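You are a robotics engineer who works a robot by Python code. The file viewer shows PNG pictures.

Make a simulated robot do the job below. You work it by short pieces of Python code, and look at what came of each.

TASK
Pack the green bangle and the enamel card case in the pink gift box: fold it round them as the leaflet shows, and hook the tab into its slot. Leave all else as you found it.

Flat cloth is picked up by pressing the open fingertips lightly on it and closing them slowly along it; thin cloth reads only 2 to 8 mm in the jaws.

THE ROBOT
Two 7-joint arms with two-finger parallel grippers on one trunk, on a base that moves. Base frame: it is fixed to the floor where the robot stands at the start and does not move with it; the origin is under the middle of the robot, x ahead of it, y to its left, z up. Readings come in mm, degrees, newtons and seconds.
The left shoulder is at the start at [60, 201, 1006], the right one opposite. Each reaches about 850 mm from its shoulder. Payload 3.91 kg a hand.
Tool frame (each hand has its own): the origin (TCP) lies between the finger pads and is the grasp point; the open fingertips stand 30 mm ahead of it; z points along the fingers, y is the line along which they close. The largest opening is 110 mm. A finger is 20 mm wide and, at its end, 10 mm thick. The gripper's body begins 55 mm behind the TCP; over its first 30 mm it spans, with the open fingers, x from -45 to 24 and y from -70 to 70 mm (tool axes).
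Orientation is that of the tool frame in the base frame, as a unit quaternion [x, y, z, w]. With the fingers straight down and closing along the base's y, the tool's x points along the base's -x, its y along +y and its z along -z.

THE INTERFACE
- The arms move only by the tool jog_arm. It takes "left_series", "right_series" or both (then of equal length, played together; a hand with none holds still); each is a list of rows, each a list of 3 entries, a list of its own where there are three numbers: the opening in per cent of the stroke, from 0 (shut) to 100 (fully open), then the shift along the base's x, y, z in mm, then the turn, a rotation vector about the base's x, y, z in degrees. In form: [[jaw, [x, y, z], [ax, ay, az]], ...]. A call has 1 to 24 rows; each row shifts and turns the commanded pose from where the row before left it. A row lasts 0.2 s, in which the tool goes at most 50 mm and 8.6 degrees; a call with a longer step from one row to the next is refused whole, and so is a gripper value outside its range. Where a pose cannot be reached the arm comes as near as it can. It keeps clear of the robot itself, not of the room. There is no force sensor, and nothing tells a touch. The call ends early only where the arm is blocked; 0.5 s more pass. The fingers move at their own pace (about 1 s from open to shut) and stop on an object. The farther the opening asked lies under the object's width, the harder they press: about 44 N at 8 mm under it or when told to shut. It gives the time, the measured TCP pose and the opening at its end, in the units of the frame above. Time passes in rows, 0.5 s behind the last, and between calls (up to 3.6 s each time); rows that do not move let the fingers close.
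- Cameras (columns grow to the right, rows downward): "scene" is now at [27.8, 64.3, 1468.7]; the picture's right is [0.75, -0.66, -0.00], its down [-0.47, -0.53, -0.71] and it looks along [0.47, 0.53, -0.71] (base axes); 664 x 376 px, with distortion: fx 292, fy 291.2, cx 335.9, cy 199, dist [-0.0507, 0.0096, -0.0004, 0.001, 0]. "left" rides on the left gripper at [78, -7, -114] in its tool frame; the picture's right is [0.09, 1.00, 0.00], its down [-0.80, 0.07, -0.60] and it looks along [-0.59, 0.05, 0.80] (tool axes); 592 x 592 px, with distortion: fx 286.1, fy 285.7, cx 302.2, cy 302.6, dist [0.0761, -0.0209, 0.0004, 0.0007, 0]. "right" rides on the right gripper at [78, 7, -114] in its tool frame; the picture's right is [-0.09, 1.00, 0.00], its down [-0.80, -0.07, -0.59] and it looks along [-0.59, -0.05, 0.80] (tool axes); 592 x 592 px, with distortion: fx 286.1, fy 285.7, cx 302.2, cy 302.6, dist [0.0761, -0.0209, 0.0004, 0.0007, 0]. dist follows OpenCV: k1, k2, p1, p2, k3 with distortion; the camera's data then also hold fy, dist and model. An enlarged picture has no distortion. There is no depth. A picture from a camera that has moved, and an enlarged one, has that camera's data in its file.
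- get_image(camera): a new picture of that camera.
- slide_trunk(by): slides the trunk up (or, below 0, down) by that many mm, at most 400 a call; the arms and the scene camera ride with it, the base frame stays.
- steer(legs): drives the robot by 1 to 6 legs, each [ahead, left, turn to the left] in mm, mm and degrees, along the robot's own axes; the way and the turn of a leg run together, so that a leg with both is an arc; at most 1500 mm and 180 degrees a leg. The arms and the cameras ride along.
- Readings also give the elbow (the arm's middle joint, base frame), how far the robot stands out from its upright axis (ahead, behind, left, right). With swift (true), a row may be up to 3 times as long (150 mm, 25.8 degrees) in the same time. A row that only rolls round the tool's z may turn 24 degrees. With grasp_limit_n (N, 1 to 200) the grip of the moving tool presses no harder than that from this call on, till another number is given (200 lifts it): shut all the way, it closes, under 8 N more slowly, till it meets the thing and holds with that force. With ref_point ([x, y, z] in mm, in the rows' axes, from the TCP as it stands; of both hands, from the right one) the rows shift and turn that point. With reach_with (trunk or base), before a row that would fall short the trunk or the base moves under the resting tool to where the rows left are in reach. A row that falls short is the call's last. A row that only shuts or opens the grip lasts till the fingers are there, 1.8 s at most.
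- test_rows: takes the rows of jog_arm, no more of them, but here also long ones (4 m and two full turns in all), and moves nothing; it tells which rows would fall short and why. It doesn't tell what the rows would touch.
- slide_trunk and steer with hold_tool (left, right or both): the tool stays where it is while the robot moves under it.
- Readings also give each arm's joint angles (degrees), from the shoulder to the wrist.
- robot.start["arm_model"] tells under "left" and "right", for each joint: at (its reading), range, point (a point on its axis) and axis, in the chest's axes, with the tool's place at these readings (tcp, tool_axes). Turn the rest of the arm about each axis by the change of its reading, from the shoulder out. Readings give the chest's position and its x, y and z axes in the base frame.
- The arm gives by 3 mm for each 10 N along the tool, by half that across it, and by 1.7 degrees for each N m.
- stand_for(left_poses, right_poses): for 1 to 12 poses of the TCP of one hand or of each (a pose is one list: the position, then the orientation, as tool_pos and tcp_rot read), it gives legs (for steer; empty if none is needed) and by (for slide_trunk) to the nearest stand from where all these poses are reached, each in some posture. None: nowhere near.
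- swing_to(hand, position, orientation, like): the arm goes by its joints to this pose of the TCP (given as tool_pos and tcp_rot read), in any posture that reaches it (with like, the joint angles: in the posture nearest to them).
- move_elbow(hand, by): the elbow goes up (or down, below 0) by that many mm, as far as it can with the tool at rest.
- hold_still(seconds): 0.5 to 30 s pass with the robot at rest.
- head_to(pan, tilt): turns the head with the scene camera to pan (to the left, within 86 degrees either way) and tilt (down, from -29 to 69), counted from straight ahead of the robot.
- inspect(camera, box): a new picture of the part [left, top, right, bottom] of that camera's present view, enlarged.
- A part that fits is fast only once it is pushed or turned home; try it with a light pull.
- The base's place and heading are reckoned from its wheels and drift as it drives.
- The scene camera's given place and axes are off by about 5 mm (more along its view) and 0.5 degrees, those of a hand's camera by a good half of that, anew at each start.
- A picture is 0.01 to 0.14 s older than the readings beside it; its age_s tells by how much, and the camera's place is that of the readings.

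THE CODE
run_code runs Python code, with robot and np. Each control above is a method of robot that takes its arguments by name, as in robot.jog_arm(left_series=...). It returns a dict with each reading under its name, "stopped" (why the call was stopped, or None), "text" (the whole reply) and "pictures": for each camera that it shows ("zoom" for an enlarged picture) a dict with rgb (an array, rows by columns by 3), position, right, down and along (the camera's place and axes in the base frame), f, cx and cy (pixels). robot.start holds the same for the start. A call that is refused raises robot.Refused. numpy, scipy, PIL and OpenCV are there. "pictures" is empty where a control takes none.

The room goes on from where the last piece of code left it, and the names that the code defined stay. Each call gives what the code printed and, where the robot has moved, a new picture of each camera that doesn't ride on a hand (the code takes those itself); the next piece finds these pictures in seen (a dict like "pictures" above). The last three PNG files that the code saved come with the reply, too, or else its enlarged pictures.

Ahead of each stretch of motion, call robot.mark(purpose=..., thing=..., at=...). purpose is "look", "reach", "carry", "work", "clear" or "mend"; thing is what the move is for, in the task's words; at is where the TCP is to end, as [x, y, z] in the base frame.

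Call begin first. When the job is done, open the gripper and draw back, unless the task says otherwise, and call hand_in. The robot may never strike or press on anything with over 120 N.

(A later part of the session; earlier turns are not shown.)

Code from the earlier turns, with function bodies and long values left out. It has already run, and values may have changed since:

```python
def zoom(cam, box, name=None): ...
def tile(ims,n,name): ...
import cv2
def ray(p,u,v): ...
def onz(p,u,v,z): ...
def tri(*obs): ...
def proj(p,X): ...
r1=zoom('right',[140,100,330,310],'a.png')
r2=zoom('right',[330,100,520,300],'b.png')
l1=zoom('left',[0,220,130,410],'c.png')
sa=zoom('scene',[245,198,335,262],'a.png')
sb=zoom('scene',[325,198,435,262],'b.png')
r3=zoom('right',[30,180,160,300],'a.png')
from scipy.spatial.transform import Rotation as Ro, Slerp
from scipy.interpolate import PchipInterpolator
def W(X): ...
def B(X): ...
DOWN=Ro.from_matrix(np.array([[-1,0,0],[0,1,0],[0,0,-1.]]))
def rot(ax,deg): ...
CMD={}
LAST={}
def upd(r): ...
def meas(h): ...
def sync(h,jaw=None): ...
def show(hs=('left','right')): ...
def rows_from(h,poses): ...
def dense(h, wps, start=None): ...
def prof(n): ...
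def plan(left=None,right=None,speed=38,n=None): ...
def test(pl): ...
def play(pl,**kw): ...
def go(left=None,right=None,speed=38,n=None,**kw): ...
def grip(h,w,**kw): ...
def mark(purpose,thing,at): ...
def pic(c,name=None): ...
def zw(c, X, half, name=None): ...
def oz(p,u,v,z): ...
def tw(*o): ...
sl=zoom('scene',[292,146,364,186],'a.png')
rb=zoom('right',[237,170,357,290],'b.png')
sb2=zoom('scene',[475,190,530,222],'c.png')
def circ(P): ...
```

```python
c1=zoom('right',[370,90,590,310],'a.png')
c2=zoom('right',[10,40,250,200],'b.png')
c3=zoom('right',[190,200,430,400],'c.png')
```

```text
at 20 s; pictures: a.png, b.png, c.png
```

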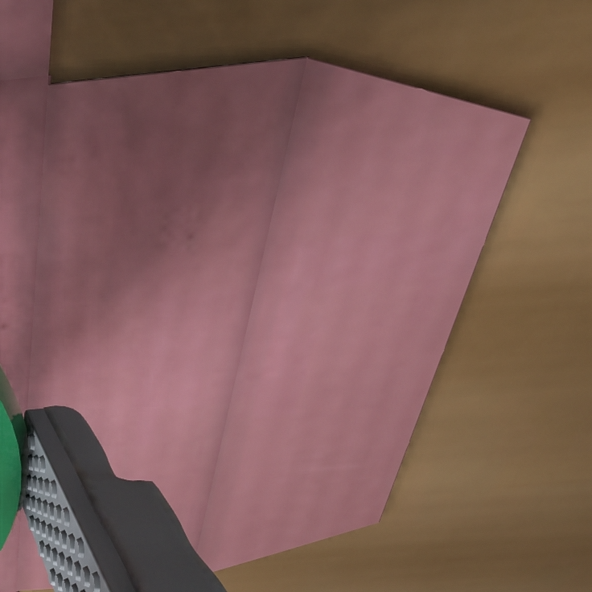

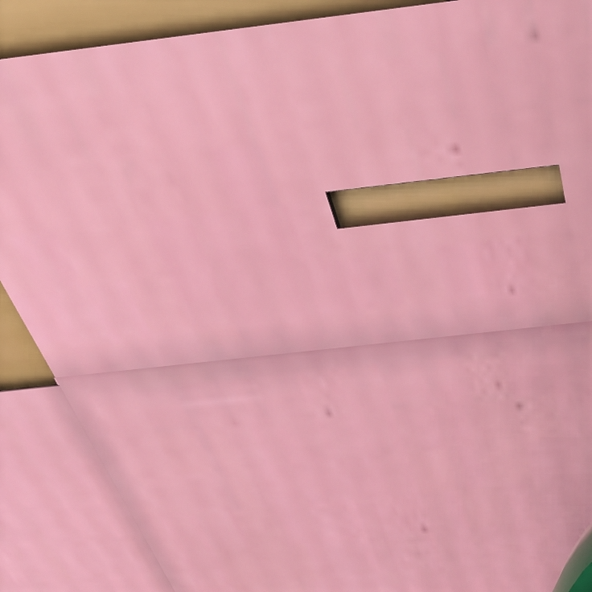

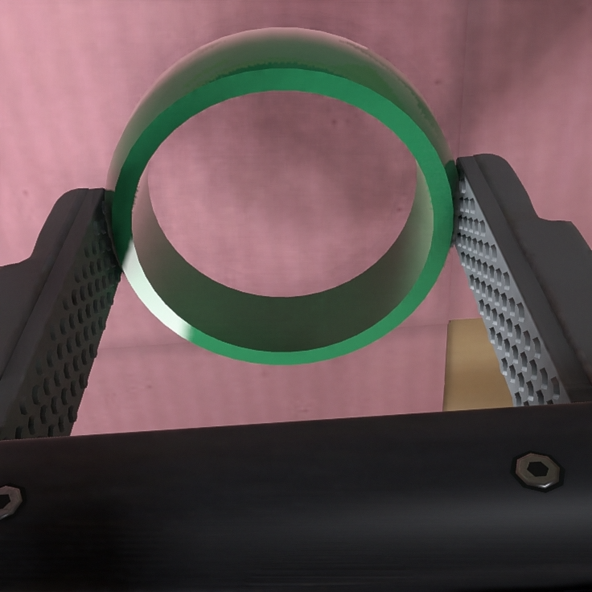

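```python
for n,a,b in [('bFL',(c1,49,84),(r2,249,229.5)),('wL',(c1,308,58),(r2,388,217)),('tL',(c1,530,119),(r2,511,246)),('tLb',(c1,380,521),(r2,447,479)),('bFR',(c2,58,385),(r1,291,266)),('slotR',(c2,338,228),(r1,469,188)),('slotL',(c2,565,202),(r2,46,185)),('bBL',(c3,448,321),(r2,215,526))]:
    print(n,*tw(a,b),oz(*a,766.5),oz(*b,766.5))
for a in [(326,192),(559,165),(0,59),(459,0),(56,378),(591,322)]: print(oz(c2,*a,766.5))
p,R=meas('right')
print(proj(c3,B([p+R.apply([10,s*37,30]) for s in (-1,1)])),proj(c3,B([p+R.apply([-10,s*37,30]) for s in (-1,1)])))
print(circ(np.array([oz(c3,*a,786.5+23.6) for a in [(132,220),(434,220),(283,90),(283,351)]])))
```

```text
bFL [680.7 392.7 779.1] [0.3, 0.3] [682.2 395.4 766.5] [684.  397.  766.5]
wL [681.6 439.3 774.8] [0.8, 0.8] [682.3 442.5 766.5] [684.1 444.  766.5]
tL [696.4 487.  768.3] [0.9, 0.9] [696.1 487.6 766.5] [697.7 488.8 766.5]
tLb [797.  497.9 754.1] [0.5, 0.5] [787.8 488.6 766.5] [790.  490.2 766.5]
bFR [682.9 215.4 771. ] [0.6, 0.6] [682.8 212.  766.5] [684.7 214.  766.5]
slotR [662.  284.  772.4] [0.4, 0.4] [661.6 281.7 766.5] [663.6 283.6 766.5]
slotL [661.7 326.7 774.1] [0.3, 0.3] [661.4 325.6 766.5] [663.5 327.3 766.5]
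bBL [804.  396.5 766.2] [1.0, 1.0] [802.9 395.6 766.5] [804.5 397.3 766.5]
[656.1 281.7 766.5]
[656.  325.7 766.5]
[633.5 233.4 766.5]
[633.3 313.9 766.5]
[681.5 212.4 766.5]
[681.2 326.7 766.5]
[[110.3 179.1]
 [445.6 152.5]] [[129.2 254.6]
 [441.1 231.7]]
(array([742.1, 349.3]), np.float64(63.2897998603119))
at 20 s; pictures: none, as the robot has not moved
```

```python
mark('carry','green bangle',[744,346.5,803])
go(right=[([744,346.5,803],DOWN,0)],n=4)
mark('clear','green bangle',[744,340,850])
grip('right',90)
CR=rot('z',-4.3)*DOWN
mark('reach','enamel card case',[722,58,850])
go(right=[([744,346,835],DOWN,90),([740,310,865],DOWN,90),([725,90,870],CR,88),([722,58,850],CR,86)])
Rd=pic('right','a.png')
rd=zw('right',[722,58,780],80,'b.png')
```

```text
right tcp [742.6 344.7 803.5] tip [742.6 344.9 773.5] err [-1.4 -1.8  0.5] rerr [ 0.3  0.1 -0. ] w 72.8 q [-39.3  66.1 -18.2  73.3  -0.5  51.9  30.3]
right tcp [742.6 344.7 803.7] tip [742.5 344.9 773.7] err [-1.4 -1.8  0.7] rerr [ 0.2  0.3 -0. ] w 90.0 q [-39.3  66.2 -18.2  73.2  -0.5  52.   30.3]
right tcp [720.7  57.  851.2] tip [720.7  57.1 821.2] err [-1.3 -1.   1.2] rerr [ 0.3  0.  -0. ] w 85.9 q [-16.8  39.2 -25.   96.6  -5.8  46.    5.2]
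at 25 s; pictures: scene, a.png, b.png
```

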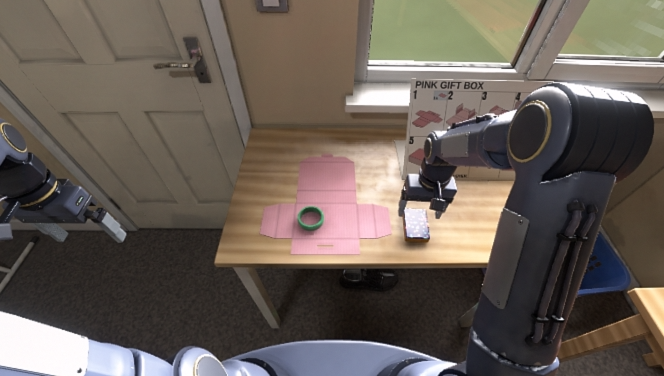

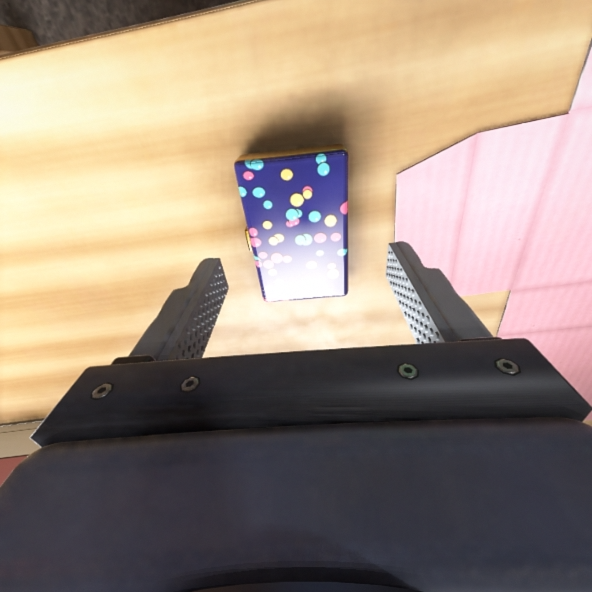

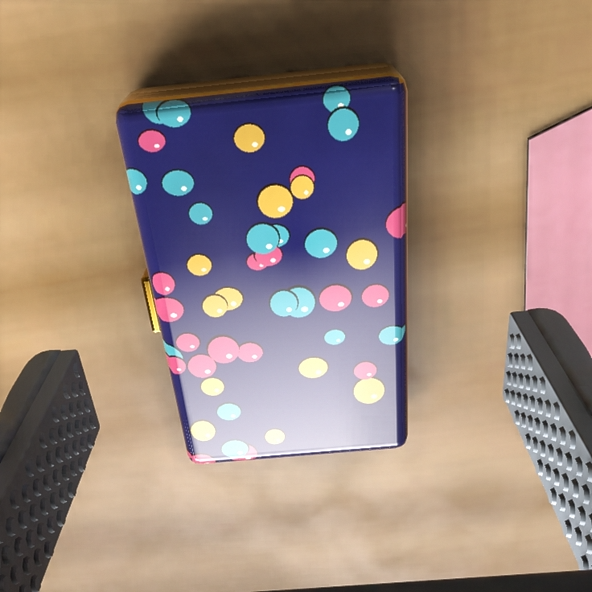

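```python
for a,b in [((249,138),(201,171)),((369,390),(431,443)),((203,431),(254,476)),((343,124),(295,165))]: print(tw((rd,*a),(r3,*b)))
C=np.array([oz(rd,*a,786) for a in [(116,108),(407,79),(407,446),(189,463)]]);print(C,C.mean(0))
print(np.degrees(np.arctan2(*(C[2]+C[3]-C[0]-C[1])[1::-1])), oz(rd,145,278,782),oz(rd,155,333,782))
print(tw((rd,528,139),(r1,71,326)),oz(rd,528,139,766.5),oz(r1,71,326,766.5))
```

```text
(array([682.5,  53.1, 784.9]), [1.3, 1.3])
(array([753.4,  73.5, 785.2]), [1.0, 1.0])
(array([759.5,  23.7, 784.2]), [0.8, 0.8])
(array([683. ,  74.7, 785.4]), [1.3, 1.3])
[[670.   25.1 786. ]
 [674.7  89.5 786. ]
 [772.6  82.8 786. ]
 [768.   17.5 786. ]] [721.3  53.7 786. ]
-4.178016656513545 [710.9  19.5 782. ] [726.5  17.8 782. ]
(array([698.7, 121.8, 764.8]), [1.4, 1.4]) [696.8 121.1 766.5] [699.6 122.6 766.5]
at 25 s; pictures: none, as the robot has not moved
```

```python
mark('reach','enamel card case',[701.5,56,800])
go(right=[([704,56,825],CR,84),([701.7,56.2,799.5],CR,82)],speed=22)
grip('right',0,grasp_limit_n=22)
z0=meas('right')[0][2]
if 58<LAST['right_grip_width']<70:
    mark('carry','enamel card case',[723.5,260,802])
    go(right=[([703,62,835],CR,0),([715,170,855],rot('z',-2)*DOWN,0),([723,255,838],DOWN,0),([723.5,260,815],DOWN,0)],speed=34)
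    Re=pic('right','a.png')
```

```text
right tcp [700.3  55.6 801.9] tip [700.4  55.7 771.9] err [-1.4 -0.6  2.4] rerr [ 0.2 -0.2 -0. ] w 85.9 q [-14.5  43.  -24.5 102.1  -5.7  36.    4.9]
right tcp [700.4  55.8 802.1] tip [700.3  55.9 772.1] err [-1.3 -0.4  2.6] rerr [ 0.1  0.1 -0. ] w 65.4 q [-14.6  43.1 -24.5 101.9  -5.7  36.4   5.1]
right tcp [721.4 257.7 813.7] tip [721.3 257.8 783.7] err [-2.1 -2.3 -1.3] rerr [ 0.3  0.1 -0.2] w 65.3 q [-35.6  55.7 -21.1  88.6  -1.2  45.2  23.2]
at 31 s; pictures: scene, a.png
```

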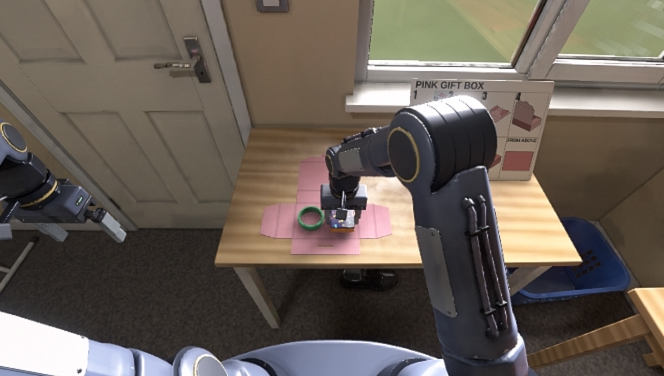

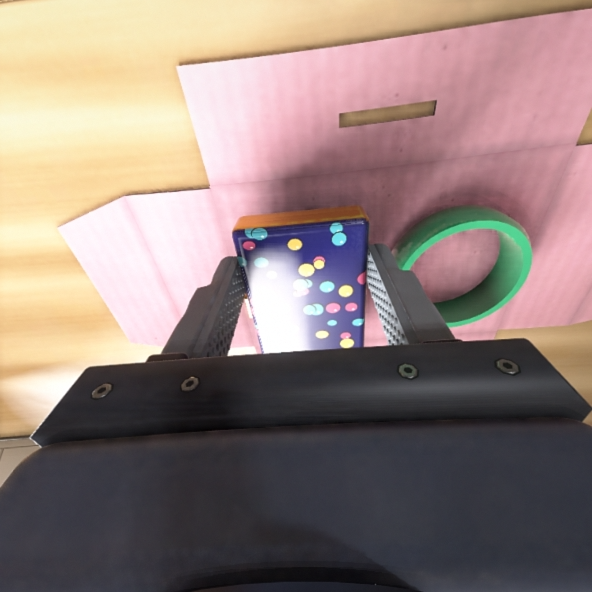

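```python
def dense(h,wps,start=None):
    P=[list(start or CMD[h])]+[list(w) for w in wps]
    for i in range(1,len(P)):
        for k in range(3):
            if P[i][k] is None: P[i][k]=P[i-1][k]
    d=[max(np.linalg.norm(np.array(P[i+1][0])-P[i][0]),np.degrees((P[i+1][1]*P[i][1].inv()).magnitude())*5.0,1e-3) for i in range(len(P)-1)]
    s=np.r_[0,np.cumsum(d)]
    fp=PchipInterpolator(s,np.array([p[0] for p in P],float)); fr=Slerp(s,Ro.concatenate([p[1] for p in P])); js=[p[2] for p in P]
    return s[-1],(lambda x:(fp(min(x,s[-1])),fr(min(max(x,0),s[-1])),float(js[min(len(js)-1,max(1,int(np.searchsorted(s,x-1e-9))))])))
mark('carry','enamel card case',[723.5,261.5,803.5])
go(right=[([723.8,261.5,803.5],DOWN,0)],n=3)
mark('clear','enamel card case',[723.5,261.5,803.5])
grip('right',74)
Re=pic('right','a.png')
```

```text
right tcp [722.5 260.3 804.5] tip [722.4 260.5 774.5] err [-1.3 -1.2  1. ] rerr [ 0.3  0.3 -0.2] w 65.3 q [-35.2  57.2 -20.8  88.3  -1.1  44.1  23.3]
right tcp [722.5 260.2 804. ] tip [722.4 260.4 774. ] err [-1.3 -1.3  0.5] rerr [ 0.3  0.3 -0.2] w 74.6 q [-35.2  57.3 -20.8  88.3  -1.1  44.   23.3]
at 33 s; pictures: scene, a.png
```

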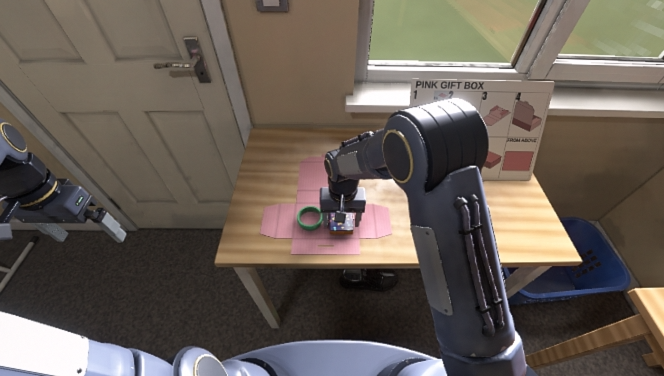

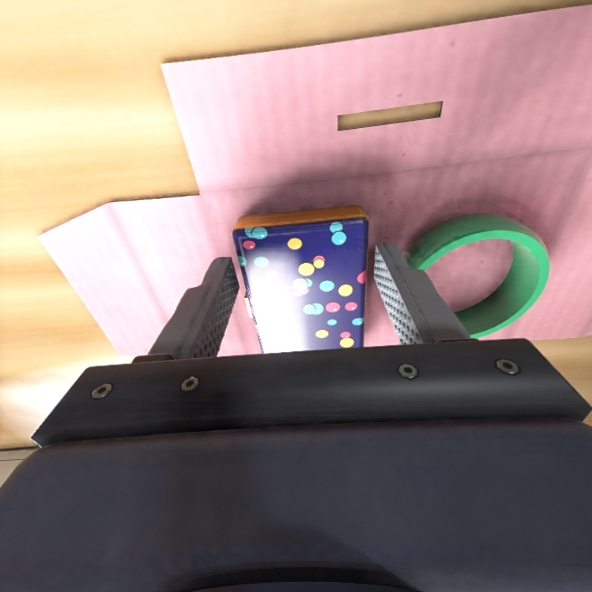

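```python
RR=rot('z',90)*DOWN; RL=rot('z',-90)*DOWN
pl=plan(right=[([724,260,842],DOWN,74),([733,215,858],rot('z',30)*DOWN,110),([743,135,845],rot('z',78)*DOWN,110),([744,126,815],RR,110)],
        left=[([680,580,930],rot('z',-45)*DOWN,110),([738,490,860],rot('z',-82)*DOWN,110),([743,482.5,815],RL,110)],speed=38)
print(len(pl['left']));test(pl)
```

```text
15
every row is in reach
at 33 s; pictures: scene
```

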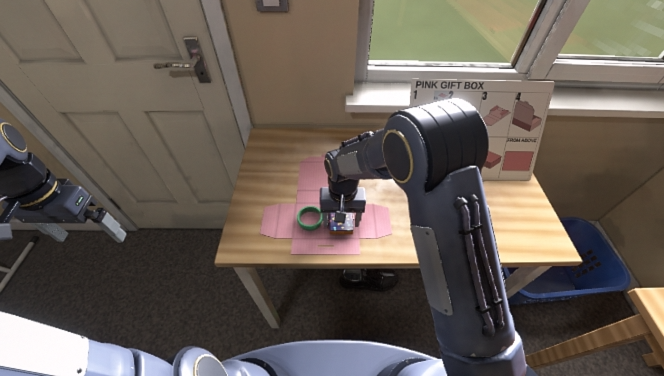

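```python
mark('reach','side flaps of the pink gift box',[744,126,815])
play(pl)
Ra=pic('right','a.png');La=pic('left','b.png')
```

```text
left tcp [741.  481.1 817.1] tip [741.1 481.  787.1] err [-2.  -1.4  2.1] rerr [-0.1 -0.2  0.1] w 109.8 q [  8.1  44.8  13.1  92.8 -39.   50.6 -61.4]
right tcp [741.8 126.1 816. ] tip [741.6 126.1 786. ] err [-2.2  0.1  1. ] rerr [ 0.1  0.3 -0.1] w 109.9 q [ -7.1  46.6  -1.8  91.6 -25.6  47.1 -65.8]
at 37 s; pictures: scene, a.png, b.png
```

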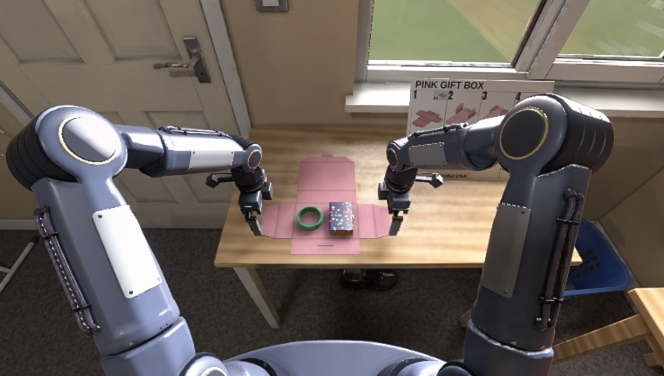

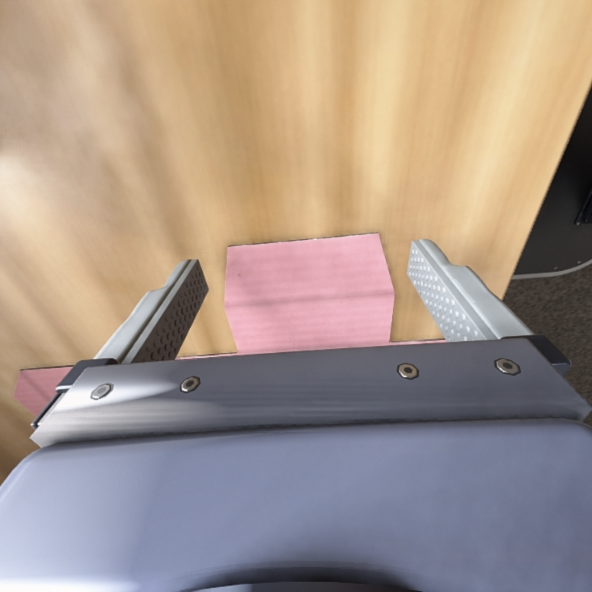

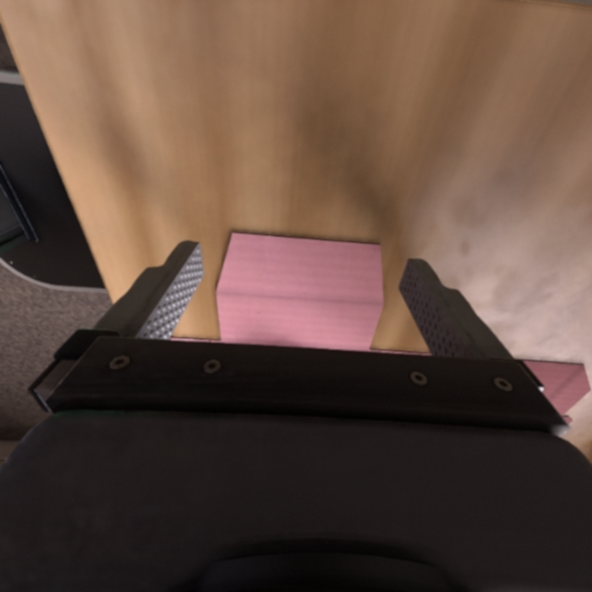

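```python
ra=zoom('right',[180,170,440,400],'a.png');la=zoom('left',[175,170,435,400],'b.png')
sz=zoom('scene',[230,170,420,260],'c.png')
for p,n,A in [(Ra,'R',[(227.5,246.5),(379,234),(394,291),(224,304),(390,341),(237,353)]),(La,'L',[(231.5,233),(381,244),(383,302),(217,291),(220,339),(370,349)])]:
    print(n,[oz(p,*a,766.5) for a in A])
print('table edge',oz(Ra,560,150,765),oz(Ra,510,285,765),oz(La,30,100,765),oz(La,100,275,765),oz(La,520,3,765))
```

```text
R [array([786.5, 119.9, 766.5]), array([694.8, 120.2, 766.5]), array([681.7, 162.7, 766.5]), array([799.7, 162.9, 766.5]), array([680. , 210.2, 766.5]), array([801.6, 212.3, 766.5])]
L [array([697.7, 486.8, 766.5]), array([789.1, 487.5, 766.5]), array([801.8, 443.9, 766.5]), array([685.1, 443.3, 766.5]), array([683.5, 397.3, 766.5]), array([803.3, 396.5, 766.5])]
table edge [610.2  86.1 765. ] [606.4 166.1 765. ] [611.3 541.1 765. ] [610.8 448.3 765. ] [816.8 590.5 765. ]
at 37 s; pictures: a.png, b.png, c.png
```

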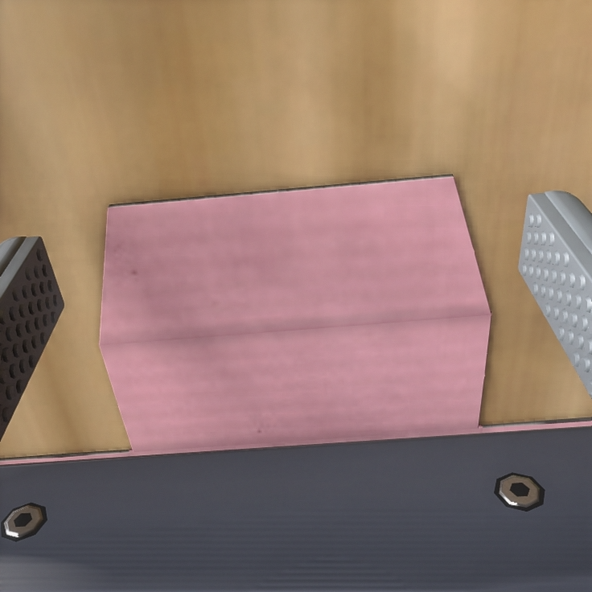

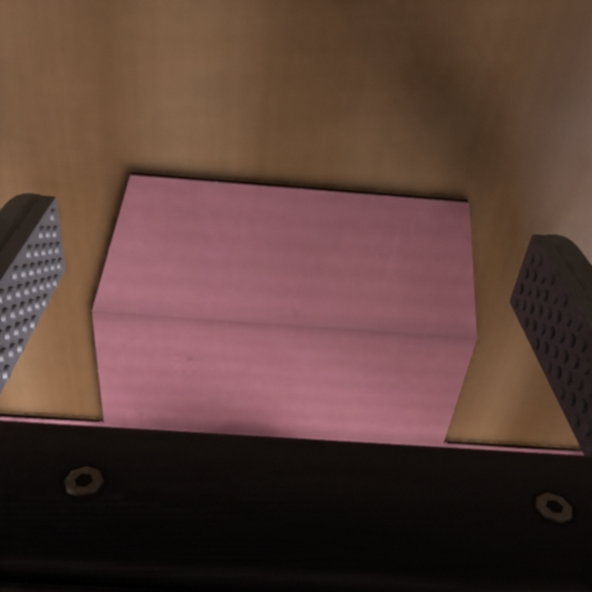

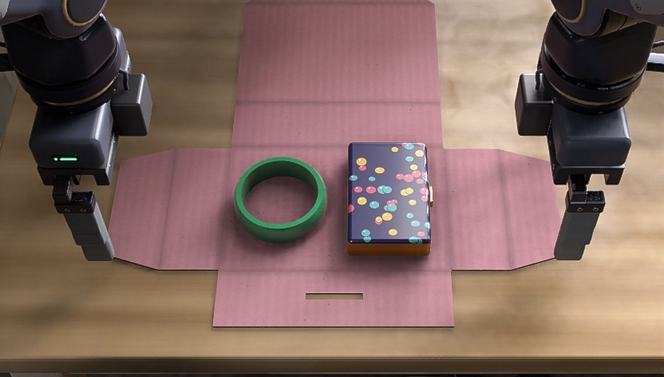

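```python
for h,z,obs in [('right',ra,[(40,237),(64,305),(529,195),(519,267)]),('left',la,[(56,197),(66,266),(533,235),(511,300)])]:
    p,R=meas(h)
    out=[]
    for a in obs:
        o,d=ray(z,*a);o=R.inv().apply(W(o)-p);d=R.inv().apply(W(d));out.append(o+d*(30-o[2])/d[2])
    print(h,np.array(out))
mark('reach','side flaps of the pink gift box',[743,127,794])
go(left=[([745,481.5,793.0],RL,110)],right=[([743.2,127,793.5],RR,110)],n=6)
ra=zoom('right',[180,170,440,400],'a.png');la=zoom('left',[175,170,435,400],'b.png')
```

```text
right [[  8.4 -57.1  30. ]
 [-11.5 -56.8  30. ]
 [  9.2  59.4  30. ]
 [-10.2  59.5  30. ]]
left [[  8.2 -56.   30. ]
 [-10.6 -55.8  30. ]
 [  8.1  58.5  30. ]
 [-10.9  58.5  30. ]]
left tcp [742.8 480.1 794.7] tip [742.9 480.1 764.7] err [-2.2 -1.4  1.7] rerr [-0.1 -0.2  0.1] w 109.8 q [  8.2  47.6  11.9  92.4 -40.2  48.1 -60.6]
right tcp [741.9 124.6 795.3] tip [741.7 124.7 765.3] err [-1.3 -2.4  1.8] rerr [ 0.1  0.3 -0.1] w 109.9 q [ -6.7  49.1  -2.3  91.8 -26.3  44.3 -65.1]
at 39 s; pictures: scene, a.png, b.png
```

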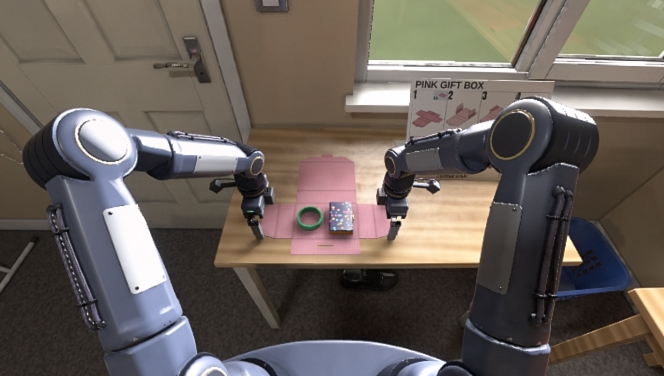

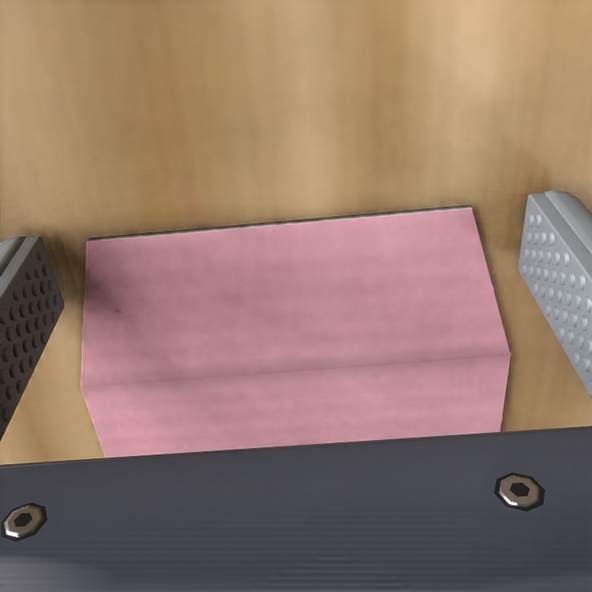

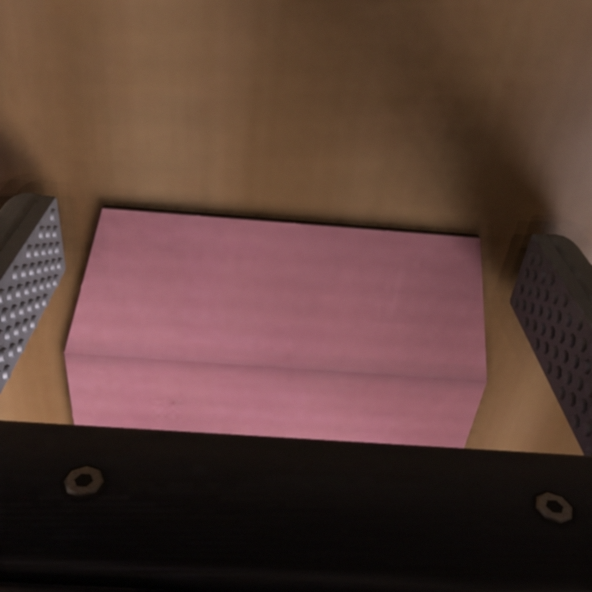

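```python
for z in (760,763,766):
    print(z)
    print(' R',oz(Ra,227.5,246.5,z),oz(ra,87,241,z),oz(Ra,379,234,z),oz(ra,472,207,z))
    print(' L',oz(La,231.5,233,z),oz(la,103,209,z),oz(La,381,244,z),oz(la,480,238,z))
    print(' tips',oz(rd,528,139,z),oz(c1,530,119,z),oz(c1,380,521,z),oz(r1,71,326,z),oz(r2,511,246,z))
print(tw((ra,472,207),(rd,528,139)),tw((ra,472,207),(r1,71,326)),tw((la,103,209),(l1,280,141)),tw((la,103,209),(c1,530,119)))
```

```text
760
 R [788.6 122.8 760. ] [789.8 123.3 760. ] [693.2 123.2 760. ] [694.3 122.8 760. ]
 L [696.3 483.9 760. ] [697.1 483.2 760. ] [791.3 484.7 760. ] [791.  483.4 760. ]
 tips [698.6 122.9 760. ] [697.3 492.5 760. ] [792.4 493.6 760. ] [701.7 119.  760. ] [699.7 492.8 760. ]
763
 R [787.6 121.5 763. ] [788.7 121.7 763. ] [693.9 121.8 763. ] [695.2 121.3 763. ]
 L [696.9 485.2 763. ] [697.9 484.7 763. ] [790.3 486.  763. ] [789.9 485.  763. ]
 tips [697.8 122.1 763. ] [696.7 490.3 763. ] [790.3 491.3 763. ] [700.7 120.7 763. ] [698.8 490.9 763. ]
766
 R [786.7 120.1 766. ] [787.6 120.2 766. ] [694.7 120.5 766. ] [696.  119.8 766. ]
 L [697.6 486.6 766. ] [698.6 486.2 766. ] [789.3 487.3 766. ] [788.8 486.5 766. ]
 tips [697.  121.3 766. ] [696.2 488.  766. ] [788.1 489.  766. ] [699.8 122.3 766. ] [697.9 489.1 766. ]
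(array([696.4, 120.3, 766.6]), [0.8, 0.8]) (array([697.9, 121. , 765.7]), [2.3, 2.3]) (array([698.2, 485.3, 764.2]), [0.0, 0.0]) (array([697.4, 486.9, 766.6]), [1.4, 1.4])
at 39 s; pictures: none, as the robot has not moved
```

```python
go(left=[([745,481.5,790.5],RL,110)],right=[([743.2,127,791],RR,110)],n=2)
ra=zoom('right',[180,170,440,400],'a.png');la=zoom('left',[175,170,435,400],'b.png')
```

```text
left tcp [742.6 480.  791.9] tip [742.7 480.  761.9] err [-2.4 -1.5  1.4] rerr [-0.1 -0.2  0.1] w 109.8 q [  8.1  47.9  11.8  92.4 -40.4  47.8 -60.4]
right tcp [741.3 126.  793.2] tip [741.2 126.1 763.2] err [-1.9 -1.   2.2] rerr [ 0.1  0.3 -0.1] w 109.9 q [ -6.7  49.3  -2.4  91.8 -26.4  44.1 -65. ]
at 40 s; pictures: scene, a.png, b.png
```

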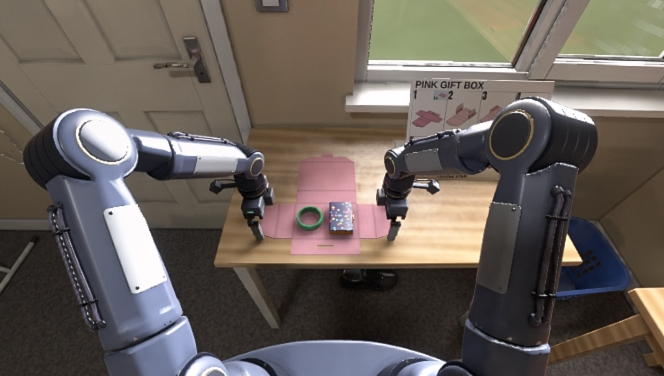

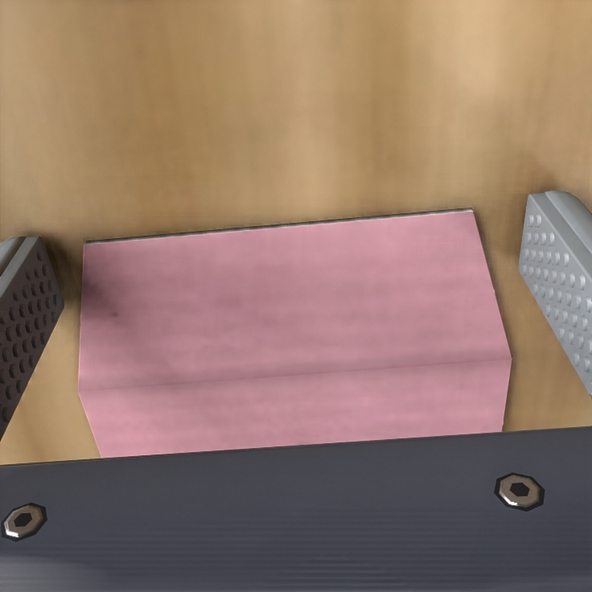

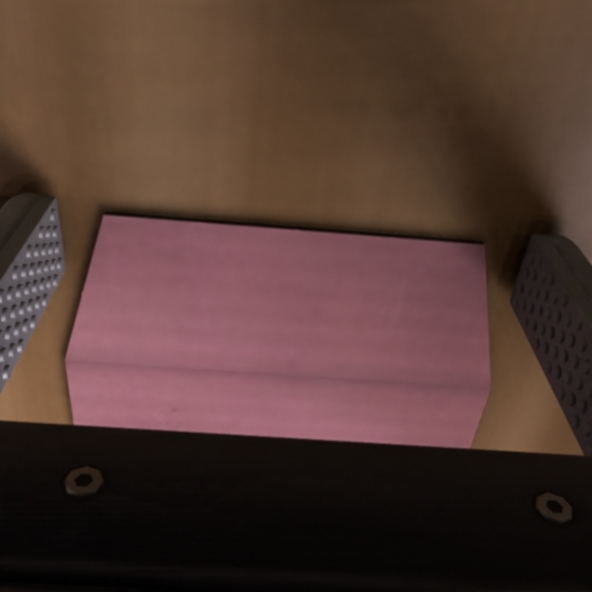

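```python
ra0,la0=ra,la
go(left=[([745,481.5,787.5],RL,110)],right=[([743.2,127,788],RR,110)],n=2)
ra=zoom('right',[180,170,440,400],'a.png');la=zoom('left',[175,170,435,400],'b.png')
```

```text
left tcp [741.7 479.7 789.6] tip [741.7 479.6 759.6] err [-3.3 -1.8  2.1] rerr [-0.1 -0.1  0.1] w 109.8 q [  8.2  48.1  11.7  92.4 -40.4  47.6 -60.4]
right tcp [741.7 127.3 789.9] tip [741.6 127.4 759.9] err [-1.5  0.3  1.9] rerr [ 0.2  0.2 -0.1] w 109.8 q [ -6.7  49.6  -2.5  91.8 -26.5  43.7 -64.9]
at 40 s; pictures: scene, a.png, b.png
```

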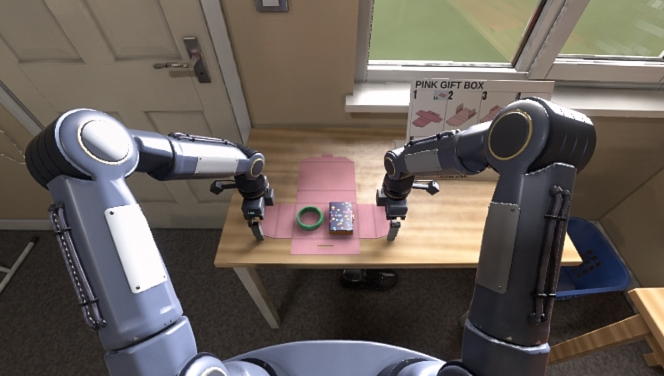

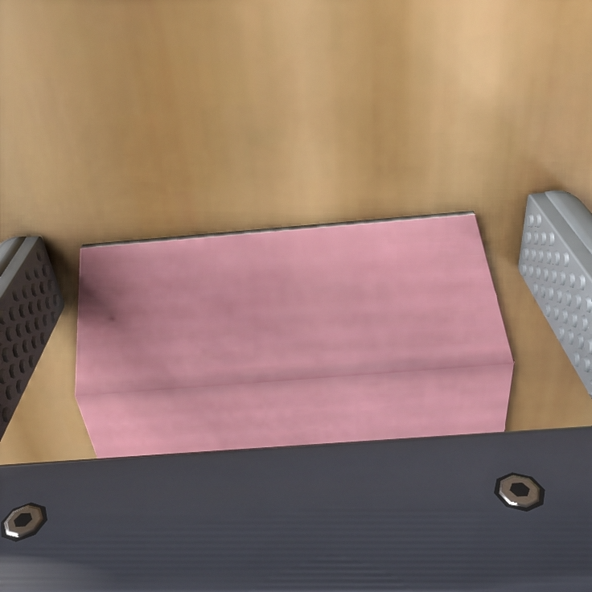

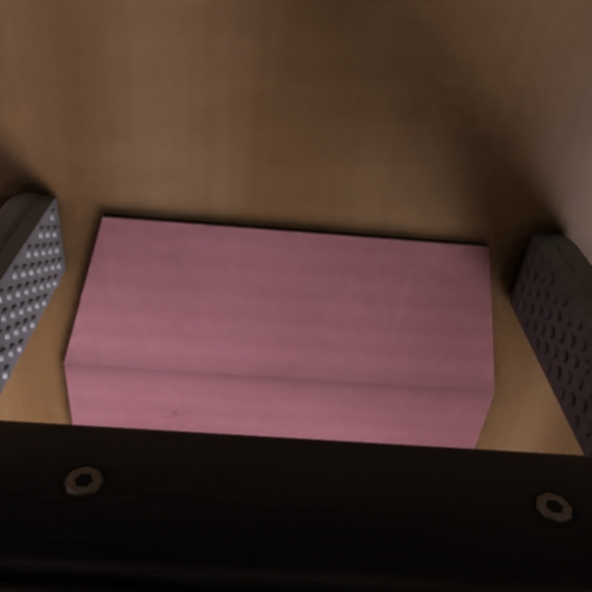

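```python
za=zw('scene',[715,480,775],75,'a.png');zb=zw('scene',[715,126,775],75,'b.png')
```

```text
at 40 s; pictures: a.png, b.png
```

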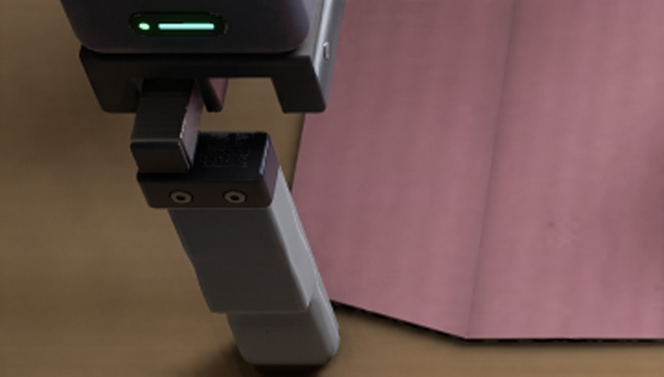

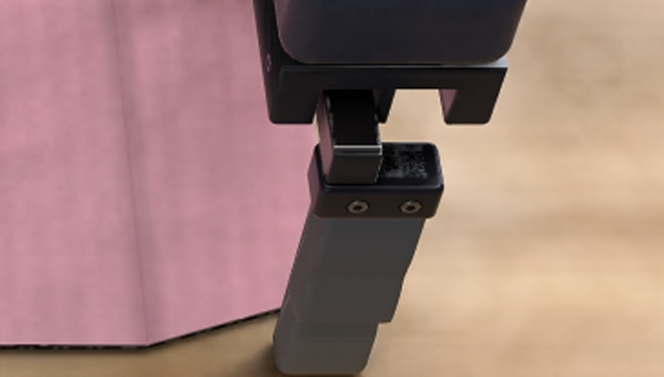

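```python
def scale(p0,p1,box=(110,225,470,400)):
    g0=cv2.cvtColor(p0['rgb'],cv2.COLOR_RGB2GRAY).astype(np.float32);g1=cv2.cvtColor(p1['rgb'],cv2.COLOR_RGB2GRAY).astype(np.float32)
    m=np.zeros(g0.shape,np.uint8);m[180:415,72:505]=255
    w=np.eye(2,3,dtype=np.float32)
    _,w=cv2.findTransformECC(g0,g1,w,cv2.MOTION_AFFINE,(3,200,1e-7),m,5)
    return 'mm down %.2f'%((w[0,0]-1)/0.0048), w@np.array([296,300,1])-[296,300]
print(scale(ra0,ra),scale(la0,la))
ra0,la0=ra,la
go(left=[([745,481.5,784.5],RL,110)],right=[([743.2,127,785],RR,110)],n=2)
ra=zoom('right',[180,170,440,400],'a.png');la=zoom('left',[175,170,435,400],'b.png')
print(scale(ra0,ra),scale(la0,la))
```

```text
('mm down 2.45', array([-0.5,  4.1])) ('mm down 2.28', array([1.5, 2.6]))
left tcp [741.8 479.6 789.5] tip [741.8 479.6 759.5] err [-3.2 -1.9  5. ] rerr [0.  0.  0.1] w 109.7 q [  8.1  48.4  11.7  92.1 -40.5  47.8 -60.4]
right tcp [742.2 127.4 789.6] tip [742.2 127.3 759.6] err [-1.   0.4  4.6] rerr [-0.1  0.1 -0.2] w 109.7 q [ -6.8  49.9  -2.6  91.6 -26.6  43.6 -64.7]
('mm down 0.66', array([2.7, 0.5])) ('mm down 0.03', array([0.6, 0.6]))
at 41 s; pictures: scene, a.png, b.png
```

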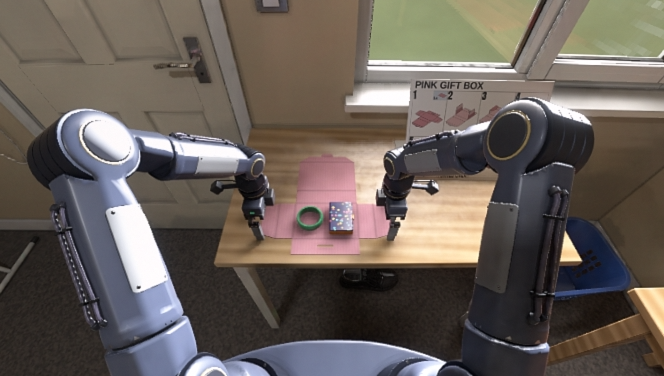

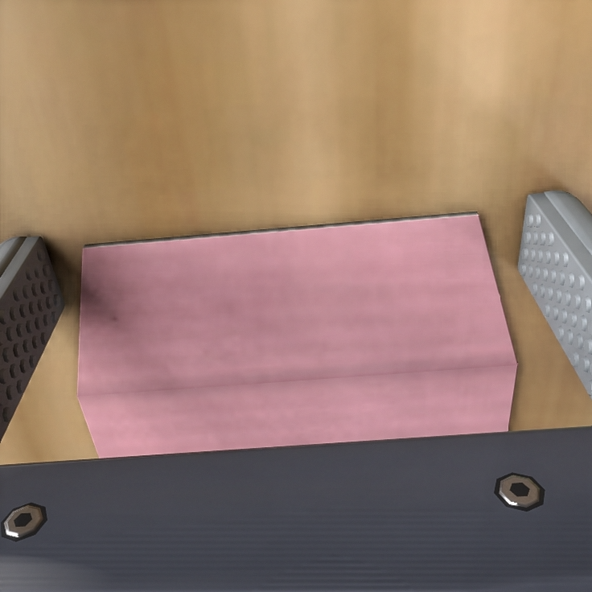

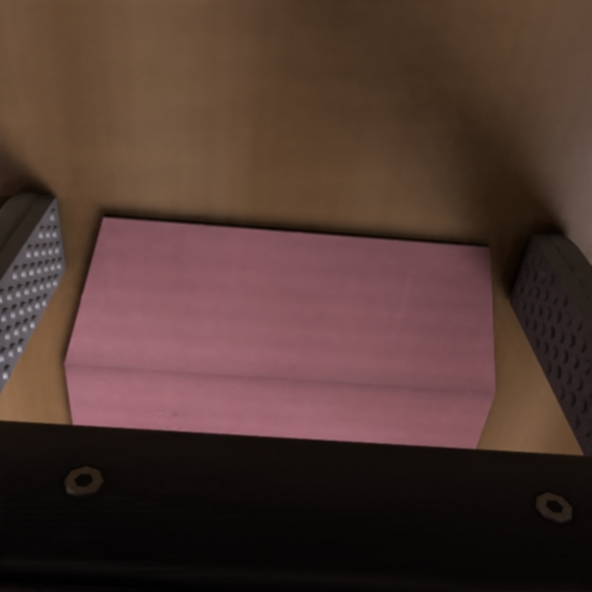

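```python
mark('work','side flaps of the pink gift box',[743,127,790])
play({'left':[([745,481.5,786.5],RL,110),([745,481.5,786.5],RL,70)],'right':[([743.2,127,786.7],RR,110),([743.2,127,786.7],RR,70)]},grasp_limit_n=9)
ra=zoom('right',[180,170,440,400],'a.png');la=zoom('left',[175,170,435,400],'b.png')
```

```text
left tcp [743.9 480.6 790.4] tip [743.9 480.6 760.4] err [-1.1 -0.9  3.9] rerr [0.  0.  0.1] w 99.9 q [  8.1  48.2  11.6  92.2 -40.5  47.8 -60.4]
right tcp [741.9 126.6 790.5] tip [741.9 126.6 760.5] err [-1.3 -0.4  3.8] rerr [-0.  -0.  -0.3] w 100.1 q [ -6.9  49.7  -2.7  91.8 -26.6  43.5 -64.5]
at 43 s; pictures: scene, a.png, b.png
```

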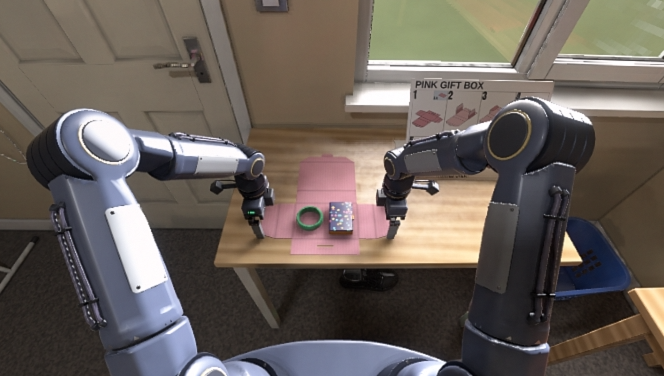

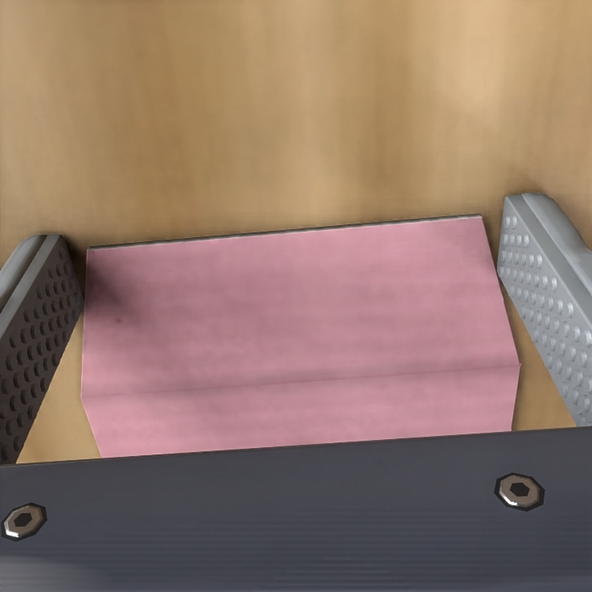

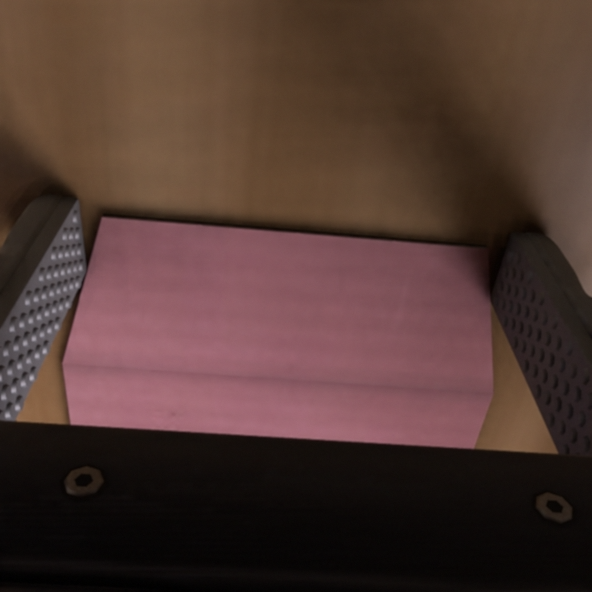

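```python
def wing(th,r=74.0,du=0):
    t=np.radians(th); dv=75.5-r*np.cos(t); dz=r*np.sin(t)
    return ([745+du,481.5-dv,788+dz],RL,70),([743.2+du,127+dv,788+dz],RR,70)
ws=[wing(2,75.4),wing(6,75.2),wing(12,75),wing(19,74.5),wing(26),wing(33),wing(38),wing(40)]
mark('work','side walls of the pink gift box',ws[-1][1][0])
play({'left':[w[0] for w in ws],'right':[w[1] for w in ws]})
ra=zoom('right',[180,170,440,400],'a.png');la=zoom('left',[175,170,435,400],'b.png');sz=zoom('scene',[250,170,400,260],'c.png')
```

```text
left tcp [744.1 462.8 836.2] tip [744.  462.5 806.2] err [-0.9  0.1  0.6] rerr [-0.5  0.2  0.1] w 70.6 q [  5.6  43.7  14.   91.7 -37.4  53.6 -60.3]
right tcp [741.5 146.1 835.2] tip [741.3 146.2 805.2] err [-1.7  0.3 -0.4] rerr [ 0.2  0.5 -0.2] w 71.3 q [ -9.9  45.4  -1.   90.8 -25.   50.2 -63.5]
at 46 s; pictures: scene, a.png, b.png, c.png
```

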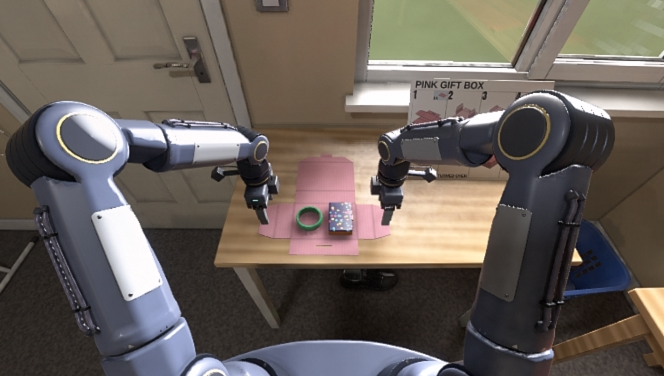

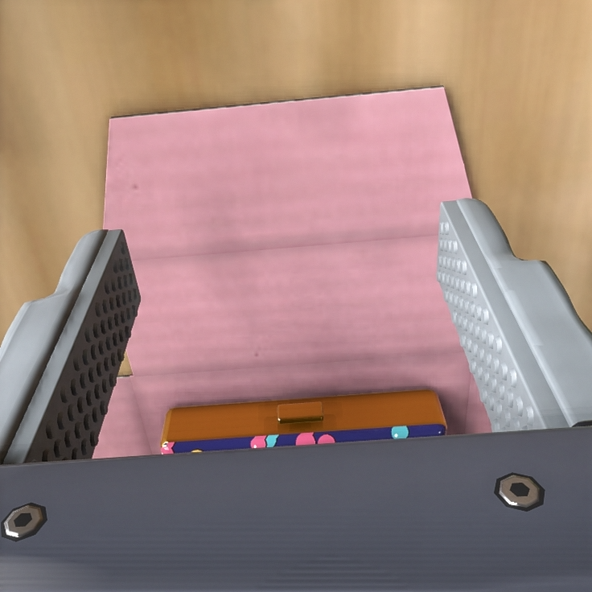

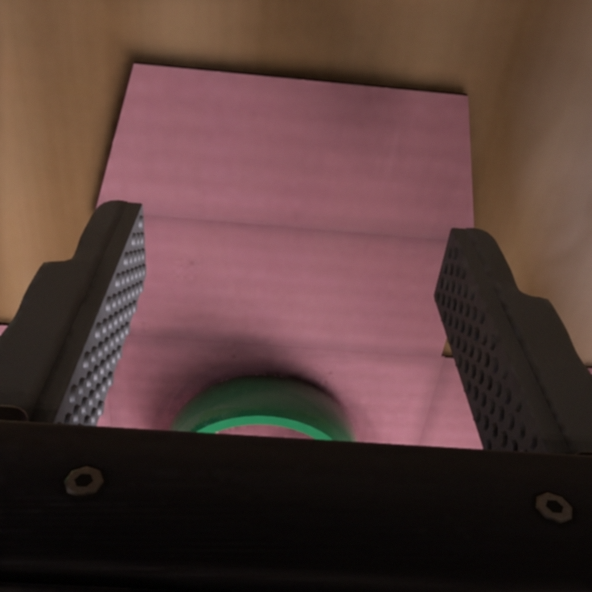

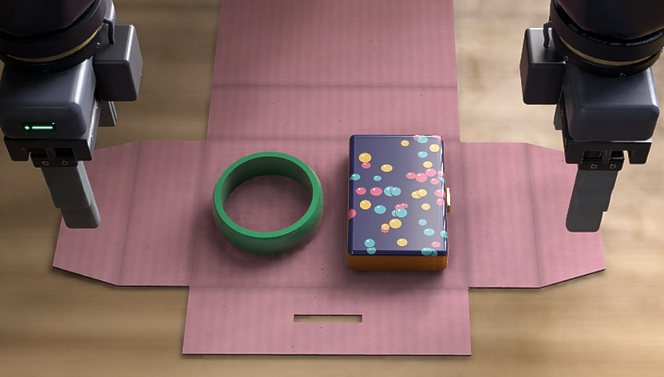

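```python
from scipy.optimize import least_squares
OBS=[]
def add(c,p,**k):
    for n,a in k.items(): OBS.append((c,p,n,a))
add('scene',sb,fR=(214.5,330.5),bFR=(210,236.5),wR=(309,236),tR=(401,211),wRb=(290,34),bBR=(199,32),slotR=(61.5,275),tRb=(379,56))
add('scene',sa,fL=(338,330),bFL=(347,235),wL=(246,234.5),tL=(155,210),tLb=(183,54),bBL=(370,32),slotL=(494,275),wLb=(273,33))
add('right',r1,fR=(260,121),bFR=(291,266),wR=(171,280),tR=(71,326),wRb=(252,538),bBR=(353,531),slotR=(469,188))
add('right',r2,fL=(266,66),bFL=(249,229.5),wL=(388,217),tL=(511,246),tLb=(447,479),bBL=(215,526),slotL=(46,185))
add('left',l1,bFL=(45,94),wL=(160,102),tL=(280,141),bBL=(161,316))
add('right',c1,bFL=(49,84),wL=(308,58),tL=(530,119),tLb=(380,521))
add('right',c2,bFR=(58,385),slotR=(338,228),slotL=(565,202))
add('right',c3,bBL=(448,321))
add('right',rd,tR=(528,139))
add('right',Re,fR=(162,63),bFR=(199,194),wR=(110,202),tR=(38.5,236),slotR=(338,130),slotL=(441.5,116.5))
add('right',Ra,tRb=(227.5,246.5),tR=(379,234),wR=(394,291),wRb=(224,304))
add('left',La,tL=(231.5,233),tLb=(381,244),wLb=(383,302),wL=(217,291))
add('right',ra0,tRb=(80,246),tR=(475,213),wR=(514,362),wRb=(75,397))
add('left',la0,tL=(103,216),tLb=(488,245),wLb=(495,391),wL=(65,364))
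names=sorted({o[2] for o in OBS}); cams=['scene','right','left']
def fix(p,e):
    q=dict(p);M=np.array([p['right'],p['down'],p['along']]).T
    q['position']=p['position']+M@e[:3];M2=M@Ro.from_rotvec(np.radians(e[3:])).as_matrix()
    q['right'],q['down'],q['along']=M2.T;return q
def run(zc=None):
    x0=np.r_[np.zeros(18),763,np.concatenate([oz(*[(o[1],*o[3]) for o in OBS if o[2]==n][0],763)[:2] for n in names])]
    def res(x):
        r=[]
        for c,p,n,a in OBS:
            i=cams.index(c);k=names.index(n);X=B([x[19+2*k],x[20+2*k],x[18]]);q=fix(p,x[6*i:6*i+6])
            d=(X-q['position'])@q['along'];r+=list((proj(q,X)[0]-a)*d/p['f']/0.6)
        sg=np.r_[4,4,6,.5,.5,.5,[2.5,2.5,3.5,.3,.3,.3]*2]
        r+=list(x[:18]/sg)
        if zc: r.append((x[18]-zc)/0.3)
        return np.array(r)
    s=least_squares(res,x0);print('cost',s.cost,len(s.fun),'z',s.x[18]);print(np.round(s.x[:18].reshape(3,6),2).tolist())
    print({n:np.round(s.x[19+2*k:21+2*k],1).tolist() for k,n in enumerate(names)});return s.x
xa=run();xb=run(761.3)
for x in (xa,xb):
  for h,i,z,obs in [('right',1,ra,[(124,230),(141,299),(441,202),(438,272)]),('left',2,la,[(141,203),(146,270),(452,229),(435,295)])]:
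    p,R=meas(h);out=[]
    for a in obs:
        o,d=ray(fix(z,x[6*i:6*i+6]),*a);o=R.inv().apply(W(o)-p);d=R.inv().apply(W(d));out.append(o+d*(30-o[2])/d[2])
    print(h,LAST[h+'_grip_width'],np.round(out,1).tolist())
```

```text
cost 42.56750975549758 148 z 766.1946074484633
[[1.2, 1.37, 1.97, 0.21, 0.38, -0.29], [-0.0, 2.38, 2.21, 0.72, -0.49, 0.05], [-0.94, 1.21, 1.62, -0.01, -0.24, 0.19]]
{'bBL': [802.5, 393.2], 'bBR': [802.4, 211.7], 'bFL': [683.2, 394.0], 'bFR': [682.8, 211.2], 'fL': [634.7, 393.7], 'fR': [634.1, 212.4], 'slotL': [662.2, 325.0], 'slotR': [662.1, 281.0], 'tL': [697.2, 485.1], 'tLb': [787.9, 485.1], 'tR': [697.2, 120.3], 'tRb': [788.0, 120.6], 'wL': [683.5, 440.7], 'wLb': [800.9, 441.4], 'wR': [683.5, 165.0], 'wRb': [801.6, 164.7]}
cost 45.390310313169515 149 z 761.4038050075451
[[1.29, 3.05, 5.45, 0.13, 0.38, -0.29], [-0.04, -0.43, 5.99, 0.73, -0.48, 0.04], [-1.09, -1.53, 5.18, 0.03, -0.2, 0.17]]
{'bBL': [802.5, 393.3], 'bBR': [802.3, 211.7], 'bFL': [683.2, 394.1], 'bFR': [682.8, 211.2], 'fL': [634.6, 393.8], 'fR': [634.0, 212.4], 'slotL': [662.1, 325.0], 'slotR': [662.1, 281.0], 'tL': [697.1, 485.1], 'tLb': [787.8, 485.2], 'tR': [697.1, 120.3], 'tRb': [788.0, 120.6], 'wL': [683.4, 440.7], 'wLb': [800.9, 441.5], 'wR': [683.4, 164.9], 'wRb': [801.6, 164.7]}
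right 71.3 [[6.6, -39.3, 30.0], [-13.3, -39.5, 30.0], [7.0, 36.8, 30.0], [-12.1, 37.0, 30.0]]
left 70.6 [[5.2, -39.2, 30.0], [-13.3, -38.9, 30.0], [4.3, 36.1, 30.0], [-14.9, 36.0, 30.0]]
right 71.3 [[8.9, -37.8, 30.0], [-10.4, -38.0, 30.0], [9.2, 35.8, 30.0], [-9.2, 35.9, 30.0]]
left 70.6 [[7.5, -38.3, 30.0], [-10.4, -38.0, 30.0], [6.8, 34.6, 30.0], [-11.9, 34.5, 30.0]]
at 46 s; pictures: none, as the robot has not moved
```

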